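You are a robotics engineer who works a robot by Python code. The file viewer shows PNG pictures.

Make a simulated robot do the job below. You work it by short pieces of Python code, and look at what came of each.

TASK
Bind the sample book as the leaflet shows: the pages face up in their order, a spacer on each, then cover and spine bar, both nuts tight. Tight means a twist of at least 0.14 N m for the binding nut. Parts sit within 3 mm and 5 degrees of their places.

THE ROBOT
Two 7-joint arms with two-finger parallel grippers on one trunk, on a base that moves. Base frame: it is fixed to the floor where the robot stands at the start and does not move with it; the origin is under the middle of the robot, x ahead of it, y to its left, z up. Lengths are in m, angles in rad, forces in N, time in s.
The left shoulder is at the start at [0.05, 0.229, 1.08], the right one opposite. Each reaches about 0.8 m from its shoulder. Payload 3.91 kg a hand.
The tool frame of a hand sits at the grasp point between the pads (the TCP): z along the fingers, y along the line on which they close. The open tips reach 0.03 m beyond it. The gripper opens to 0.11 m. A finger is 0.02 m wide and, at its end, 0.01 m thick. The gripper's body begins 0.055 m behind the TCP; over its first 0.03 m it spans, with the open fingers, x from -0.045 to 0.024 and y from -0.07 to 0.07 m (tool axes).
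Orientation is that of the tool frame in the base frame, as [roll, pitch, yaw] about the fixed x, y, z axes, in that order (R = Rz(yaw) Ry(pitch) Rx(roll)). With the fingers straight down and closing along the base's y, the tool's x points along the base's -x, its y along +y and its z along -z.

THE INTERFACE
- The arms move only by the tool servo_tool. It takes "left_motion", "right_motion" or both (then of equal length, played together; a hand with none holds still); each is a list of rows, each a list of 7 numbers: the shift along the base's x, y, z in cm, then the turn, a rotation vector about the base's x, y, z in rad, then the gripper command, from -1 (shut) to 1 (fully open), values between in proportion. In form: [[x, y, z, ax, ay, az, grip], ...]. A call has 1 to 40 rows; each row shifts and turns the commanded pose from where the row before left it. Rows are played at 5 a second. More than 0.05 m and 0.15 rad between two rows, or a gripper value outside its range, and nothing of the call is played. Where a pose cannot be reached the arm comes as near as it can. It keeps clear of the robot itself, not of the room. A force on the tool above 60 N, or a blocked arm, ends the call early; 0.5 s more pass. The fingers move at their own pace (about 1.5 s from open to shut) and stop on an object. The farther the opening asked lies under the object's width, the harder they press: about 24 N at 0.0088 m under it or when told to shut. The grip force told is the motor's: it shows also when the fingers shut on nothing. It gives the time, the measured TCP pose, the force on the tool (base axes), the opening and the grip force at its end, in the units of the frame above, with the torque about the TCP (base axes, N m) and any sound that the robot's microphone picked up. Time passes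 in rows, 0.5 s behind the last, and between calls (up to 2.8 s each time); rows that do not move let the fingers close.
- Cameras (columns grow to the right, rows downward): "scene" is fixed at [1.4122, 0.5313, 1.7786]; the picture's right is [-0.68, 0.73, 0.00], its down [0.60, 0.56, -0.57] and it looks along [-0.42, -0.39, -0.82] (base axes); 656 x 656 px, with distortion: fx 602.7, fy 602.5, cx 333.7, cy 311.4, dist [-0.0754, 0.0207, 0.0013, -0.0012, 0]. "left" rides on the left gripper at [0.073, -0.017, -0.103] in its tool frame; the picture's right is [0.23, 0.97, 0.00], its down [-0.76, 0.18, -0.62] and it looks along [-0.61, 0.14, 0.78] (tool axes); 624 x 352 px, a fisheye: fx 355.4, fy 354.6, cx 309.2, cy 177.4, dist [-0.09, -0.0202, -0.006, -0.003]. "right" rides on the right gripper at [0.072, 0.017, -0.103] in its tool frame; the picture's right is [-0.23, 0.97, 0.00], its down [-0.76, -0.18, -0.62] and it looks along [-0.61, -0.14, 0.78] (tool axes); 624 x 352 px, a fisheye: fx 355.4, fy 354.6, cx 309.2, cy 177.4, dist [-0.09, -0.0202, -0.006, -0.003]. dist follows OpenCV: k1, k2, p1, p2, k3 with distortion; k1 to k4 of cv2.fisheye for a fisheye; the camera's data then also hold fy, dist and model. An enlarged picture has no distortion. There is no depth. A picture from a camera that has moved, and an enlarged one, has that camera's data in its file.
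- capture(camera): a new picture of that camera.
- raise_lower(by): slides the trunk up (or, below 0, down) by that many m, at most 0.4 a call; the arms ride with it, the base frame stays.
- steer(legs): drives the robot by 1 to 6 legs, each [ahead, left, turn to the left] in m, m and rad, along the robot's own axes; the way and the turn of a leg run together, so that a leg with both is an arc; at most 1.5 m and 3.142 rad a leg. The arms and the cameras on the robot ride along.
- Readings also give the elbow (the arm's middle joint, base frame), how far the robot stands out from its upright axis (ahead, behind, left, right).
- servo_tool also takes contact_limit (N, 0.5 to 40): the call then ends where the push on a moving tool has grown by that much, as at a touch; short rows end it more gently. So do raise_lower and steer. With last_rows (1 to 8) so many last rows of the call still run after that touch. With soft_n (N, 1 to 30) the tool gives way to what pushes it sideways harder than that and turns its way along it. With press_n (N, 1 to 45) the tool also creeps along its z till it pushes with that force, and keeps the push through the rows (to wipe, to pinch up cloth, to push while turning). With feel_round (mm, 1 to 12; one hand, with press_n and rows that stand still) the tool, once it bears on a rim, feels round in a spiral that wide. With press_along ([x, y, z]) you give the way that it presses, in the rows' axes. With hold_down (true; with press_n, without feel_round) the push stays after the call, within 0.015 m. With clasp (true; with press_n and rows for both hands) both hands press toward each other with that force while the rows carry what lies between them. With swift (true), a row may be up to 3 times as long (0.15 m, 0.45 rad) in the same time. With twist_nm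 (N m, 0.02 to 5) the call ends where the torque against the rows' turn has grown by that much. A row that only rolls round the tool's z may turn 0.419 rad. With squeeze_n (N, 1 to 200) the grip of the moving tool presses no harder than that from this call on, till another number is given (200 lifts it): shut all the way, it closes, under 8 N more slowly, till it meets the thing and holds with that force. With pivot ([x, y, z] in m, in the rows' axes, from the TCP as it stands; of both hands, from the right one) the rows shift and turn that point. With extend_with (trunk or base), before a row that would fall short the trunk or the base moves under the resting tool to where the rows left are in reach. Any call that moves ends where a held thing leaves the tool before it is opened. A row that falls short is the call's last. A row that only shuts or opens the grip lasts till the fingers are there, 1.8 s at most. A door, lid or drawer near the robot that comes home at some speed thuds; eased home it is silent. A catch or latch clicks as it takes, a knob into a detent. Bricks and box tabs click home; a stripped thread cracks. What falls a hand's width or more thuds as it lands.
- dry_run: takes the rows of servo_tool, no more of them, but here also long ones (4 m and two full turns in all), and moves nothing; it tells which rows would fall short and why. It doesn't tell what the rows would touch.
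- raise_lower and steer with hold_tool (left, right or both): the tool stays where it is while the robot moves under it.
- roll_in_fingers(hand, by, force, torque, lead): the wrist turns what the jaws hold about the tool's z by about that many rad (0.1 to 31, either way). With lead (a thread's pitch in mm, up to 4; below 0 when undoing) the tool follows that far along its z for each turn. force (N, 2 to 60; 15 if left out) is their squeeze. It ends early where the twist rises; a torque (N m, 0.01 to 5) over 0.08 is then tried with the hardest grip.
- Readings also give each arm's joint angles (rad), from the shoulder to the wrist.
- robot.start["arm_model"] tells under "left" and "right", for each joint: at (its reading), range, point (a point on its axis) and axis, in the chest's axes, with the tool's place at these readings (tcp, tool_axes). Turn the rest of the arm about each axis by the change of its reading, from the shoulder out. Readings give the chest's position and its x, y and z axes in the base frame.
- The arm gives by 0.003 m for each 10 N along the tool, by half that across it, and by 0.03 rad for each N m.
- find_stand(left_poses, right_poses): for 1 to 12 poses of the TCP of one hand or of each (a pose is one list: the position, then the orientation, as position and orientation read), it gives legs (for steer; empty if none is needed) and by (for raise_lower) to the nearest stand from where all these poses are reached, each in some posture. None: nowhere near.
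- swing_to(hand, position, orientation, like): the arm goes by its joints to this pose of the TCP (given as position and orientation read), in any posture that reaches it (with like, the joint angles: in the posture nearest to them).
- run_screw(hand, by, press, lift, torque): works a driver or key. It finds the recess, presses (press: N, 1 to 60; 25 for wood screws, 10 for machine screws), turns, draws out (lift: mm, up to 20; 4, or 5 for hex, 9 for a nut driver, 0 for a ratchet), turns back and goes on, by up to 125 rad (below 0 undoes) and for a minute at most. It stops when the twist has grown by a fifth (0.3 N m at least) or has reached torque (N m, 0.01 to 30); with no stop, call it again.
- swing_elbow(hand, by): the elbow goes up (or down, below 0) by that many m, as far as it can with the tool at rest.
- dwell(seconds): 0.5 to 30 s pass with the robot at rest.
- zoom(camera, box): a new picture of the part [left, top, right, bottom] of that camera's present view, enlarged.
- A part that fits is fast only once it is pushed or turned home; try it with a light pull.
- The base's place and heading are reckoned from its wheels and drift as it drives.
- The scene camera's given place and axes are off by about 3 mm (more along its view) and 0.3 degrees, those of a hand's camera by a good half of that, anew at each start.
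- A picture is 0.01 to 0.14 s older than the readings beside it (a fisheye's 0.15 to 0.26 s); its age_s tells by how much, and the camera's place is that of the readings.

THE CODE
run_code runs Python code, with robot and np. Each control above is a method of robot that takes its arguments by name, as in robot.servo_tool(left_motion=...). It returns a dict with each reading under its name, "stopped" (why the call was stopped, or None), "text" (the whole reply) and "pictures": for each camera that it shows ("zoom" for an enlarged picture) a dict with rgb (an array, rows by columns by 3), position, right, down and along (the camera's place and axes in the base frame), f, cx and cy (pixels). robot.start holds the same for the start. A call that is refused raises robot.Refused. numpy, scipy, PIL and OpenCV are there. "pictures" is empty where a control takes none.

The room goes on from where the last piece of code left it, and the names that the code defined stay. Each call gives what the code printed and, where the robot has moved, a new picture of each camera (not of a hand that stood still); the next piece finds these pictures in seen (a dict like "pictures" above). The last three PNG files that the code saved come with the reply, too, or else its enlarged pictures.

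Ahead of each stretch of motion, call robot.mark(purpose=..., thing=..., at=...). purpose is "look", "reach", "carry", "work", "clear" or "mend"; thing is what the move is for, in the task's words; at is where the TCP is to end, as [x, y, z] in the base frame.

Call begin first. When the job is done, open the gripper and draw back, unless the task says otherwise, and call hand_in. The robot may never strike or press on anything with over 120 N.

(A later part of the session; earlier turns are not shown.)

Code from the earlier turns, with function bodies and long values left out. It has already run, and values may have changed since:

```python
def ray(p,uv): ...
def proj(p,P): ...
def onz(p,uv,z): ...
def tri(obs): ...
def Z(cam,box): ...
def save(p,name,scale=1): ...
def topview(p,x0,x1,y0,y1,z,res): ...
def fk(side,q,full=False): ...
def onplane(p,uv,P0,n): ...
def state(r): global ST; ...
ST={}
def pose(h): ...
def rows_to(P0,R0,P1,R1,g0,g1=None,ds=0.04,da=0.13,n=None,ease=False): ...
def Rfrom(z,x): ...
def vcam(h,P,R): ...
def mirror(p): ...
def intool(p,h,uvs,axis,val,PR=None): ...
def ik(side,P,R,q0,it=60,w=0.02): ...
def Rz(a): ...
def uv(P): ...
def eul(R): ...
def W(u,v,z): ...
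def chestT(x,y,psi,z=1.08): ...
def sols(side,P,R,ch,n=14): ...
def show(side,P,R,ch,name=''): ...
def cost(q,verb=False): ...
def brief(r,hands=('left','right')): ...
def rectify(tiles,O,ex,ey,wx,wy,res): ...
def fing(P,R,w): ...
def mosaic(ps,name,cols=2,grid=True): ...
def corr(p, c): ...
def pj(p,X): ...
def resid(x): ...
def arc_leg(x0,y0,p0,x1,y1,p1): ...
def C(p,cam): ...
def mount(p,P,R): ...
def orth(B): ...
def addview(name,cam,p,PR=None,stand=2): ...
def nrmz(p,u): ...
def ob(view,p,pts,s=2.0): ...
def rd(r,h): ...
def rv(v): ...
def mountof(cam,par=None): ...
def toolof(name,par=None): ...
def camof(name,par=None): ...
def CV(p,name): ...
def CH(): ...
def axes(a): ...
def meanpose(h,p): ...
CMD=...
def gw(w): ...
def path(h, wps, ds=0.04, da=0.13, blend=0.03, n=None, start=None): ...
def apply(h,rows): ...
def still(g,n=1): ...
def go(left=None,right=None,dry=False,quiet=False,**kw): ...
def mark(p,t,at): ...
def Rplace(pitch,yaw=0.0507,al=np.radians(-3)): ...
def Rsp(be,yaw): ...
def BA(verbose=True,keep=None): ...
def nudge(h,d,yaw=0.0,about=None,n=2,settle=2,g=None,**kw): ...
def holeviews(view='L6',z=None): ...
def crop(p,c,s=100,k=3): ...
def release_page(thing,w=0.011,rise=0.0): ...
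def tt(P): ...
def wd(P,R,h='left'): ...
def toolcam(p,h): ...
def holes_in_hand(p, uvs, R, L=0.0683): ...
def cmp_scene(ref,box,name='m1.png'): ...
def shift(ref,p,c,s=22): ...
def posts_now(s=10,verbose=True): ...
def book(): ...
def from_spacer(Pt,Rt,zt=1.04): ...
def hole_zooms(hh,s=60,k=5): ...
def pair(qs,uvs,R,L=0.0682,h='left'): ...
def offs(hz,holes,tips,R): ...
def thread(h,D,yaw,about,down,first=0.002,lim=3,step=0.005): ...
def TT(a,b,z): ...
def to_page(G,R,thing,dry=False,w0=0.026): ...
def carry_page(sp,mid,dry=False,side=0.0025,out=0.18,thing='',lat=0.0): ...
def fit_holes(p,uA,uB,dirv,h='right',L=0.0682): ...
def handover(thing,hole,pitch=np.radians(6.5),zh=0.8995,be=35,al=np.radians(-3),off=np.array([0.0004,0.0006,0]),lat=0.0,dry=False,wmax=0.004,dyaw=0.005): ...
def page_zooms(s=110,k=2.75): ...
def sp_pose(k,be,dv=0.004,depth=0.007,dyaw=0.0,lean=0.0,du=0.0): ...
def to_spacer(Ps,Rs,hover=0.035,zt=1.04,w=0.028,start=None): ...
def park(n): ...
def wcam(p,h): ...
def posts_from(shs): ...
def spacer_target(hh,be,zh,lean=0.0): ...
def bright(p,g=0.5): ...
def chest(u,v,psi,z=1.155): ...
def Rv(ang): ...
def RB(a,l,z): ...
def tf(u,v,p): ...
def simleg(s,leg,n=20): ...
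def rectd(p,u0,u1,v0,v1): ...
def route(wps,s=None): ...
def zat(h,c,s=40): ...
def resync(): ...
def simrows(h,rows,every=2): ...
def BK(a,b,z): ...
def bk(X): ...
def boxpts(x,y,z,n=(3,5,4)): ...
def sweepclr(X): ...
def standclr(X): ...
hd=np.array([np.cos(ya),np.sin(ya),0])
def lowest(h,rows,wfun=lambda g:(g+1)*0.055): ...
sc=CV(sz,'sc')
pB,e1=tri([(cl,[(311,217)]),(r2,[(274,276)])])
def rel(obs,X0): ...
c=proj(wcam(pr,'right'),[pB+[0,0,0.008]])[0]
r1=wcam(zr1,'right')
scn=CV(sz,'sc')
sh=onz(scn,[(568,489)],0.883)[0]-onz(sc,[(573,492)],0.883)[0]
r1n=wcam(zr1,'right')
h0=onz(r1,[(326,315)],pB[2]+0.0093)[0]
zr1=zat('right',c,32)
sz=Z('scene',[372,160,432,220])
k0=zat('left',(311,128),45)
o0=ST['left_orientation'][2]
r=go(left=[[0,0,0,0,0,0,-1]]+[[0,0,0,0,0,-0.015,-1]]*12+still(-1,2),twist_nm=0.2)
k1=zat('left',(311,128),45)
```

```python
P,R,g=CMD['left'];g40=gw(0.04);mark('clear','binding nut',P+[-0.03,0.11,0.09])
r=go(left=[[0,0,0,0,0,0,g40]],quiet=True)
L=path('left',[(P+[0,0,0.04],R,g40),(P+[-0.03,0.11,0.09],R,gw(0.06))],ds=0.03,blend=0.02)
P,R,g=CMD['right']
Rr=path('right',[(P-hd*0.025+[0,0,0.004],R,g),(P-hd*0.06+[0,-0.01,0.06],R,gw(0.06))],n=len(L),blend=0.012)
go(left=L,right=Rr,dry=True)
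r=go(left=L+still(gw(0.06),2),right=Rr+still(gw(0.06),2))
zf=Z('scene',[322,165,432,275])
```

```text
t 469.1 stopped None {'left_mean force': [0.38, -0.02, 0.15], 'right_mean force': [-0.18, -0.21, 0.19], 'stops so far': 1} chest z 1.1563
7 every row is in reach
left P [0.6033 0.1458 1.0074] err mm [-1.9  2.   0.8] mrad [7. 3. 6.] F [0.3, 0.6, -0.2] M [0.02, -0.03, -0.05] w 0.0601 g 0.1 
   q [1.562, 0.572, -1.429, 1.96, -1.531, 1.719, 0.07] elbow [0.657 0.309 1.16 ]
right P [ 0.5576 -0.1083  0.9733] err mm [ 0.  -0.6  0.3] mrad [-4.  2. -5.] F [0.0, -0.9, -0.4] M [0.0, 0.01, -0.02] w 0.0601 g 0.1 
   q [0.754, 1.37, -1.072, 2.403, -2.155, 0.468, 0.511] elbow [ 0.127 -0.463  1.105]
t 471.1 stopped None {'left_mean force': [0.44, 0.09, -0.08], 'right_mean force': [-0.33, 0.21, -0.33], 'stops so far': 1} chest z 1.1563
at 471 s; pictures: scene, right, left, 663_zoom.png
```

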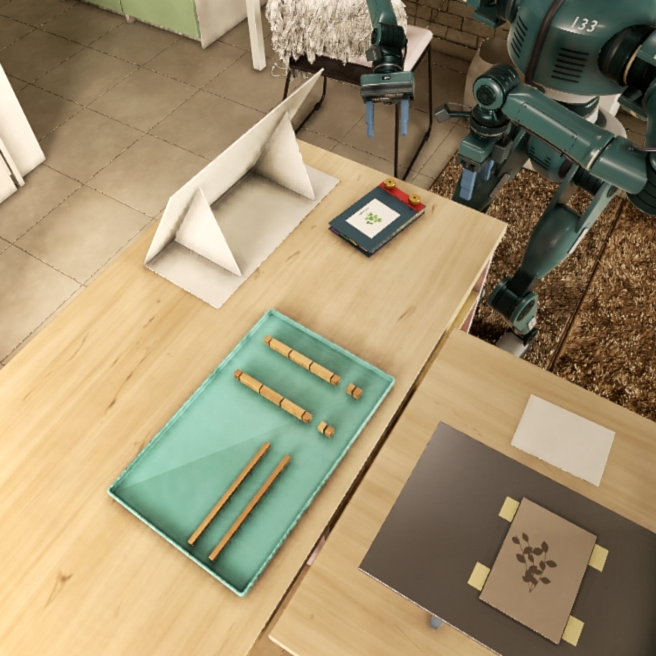

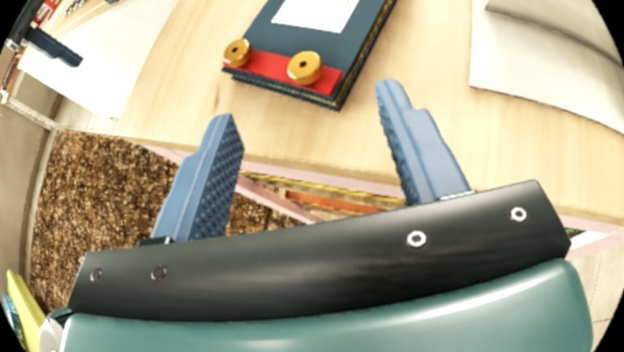

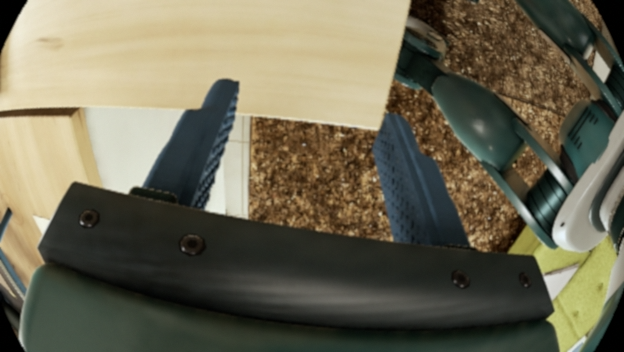

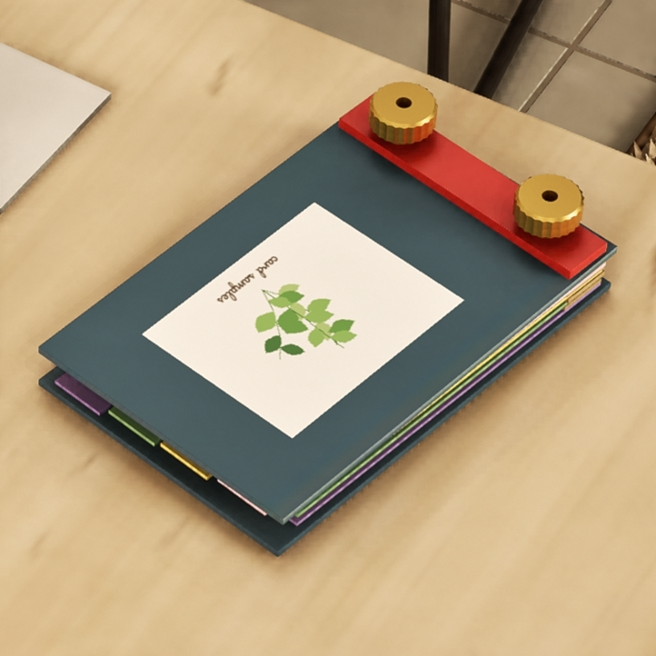

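```python
s_=CV(zf,'sc')
cov=onz(s_,[(39,350),(283,519),(617,247)],0.8797);brd=onz(s_,[(39,382),(278,551),(610,282)],0.8626)
print('cover - board (mm)',((cov-brd)[:,:2]*1000).round(1).tolist())
a=cov[1]-cov[2];b=brd[1]-brd[2];print('twist deg',np.degrees(np.arctan2(a[1],a[0])-np.arctan2(b[1],b[0])),'board heading',np.degrees(np.arctan2(b[1],b[0])))
nt=onz(s_,[(403,103),(550,196)],0.8975);print('nut spacing',np.linalg.norm(nt[0]-nt[1]))
z1=Z('right',[215,25,365,125]);z2=Z('scene',[404,196,430,222])
```

```text
cover - board (mm) [[0.6, 0.8], [-0.2, 1.1], [-0.5, 0.2]]
twist deg 0.3054775768479222 board heading -1.6395889197756006
nut spacing 0.0684306054939581
at 471 s; pictures: 665_zoom.png, 666_zoom.png
```

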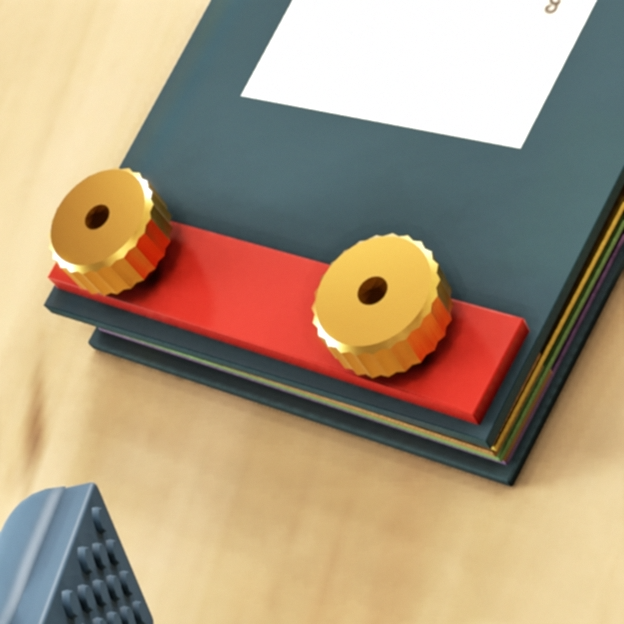

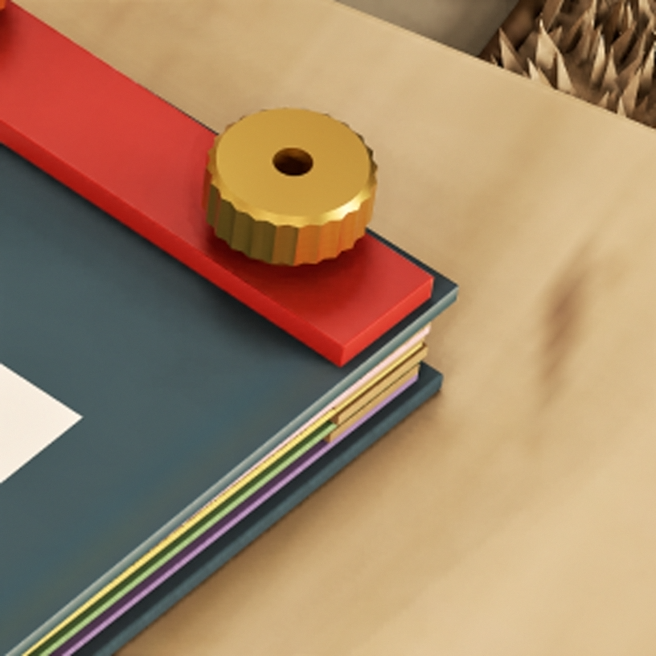

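Request:
hand_in()

```text
Handed in.
```

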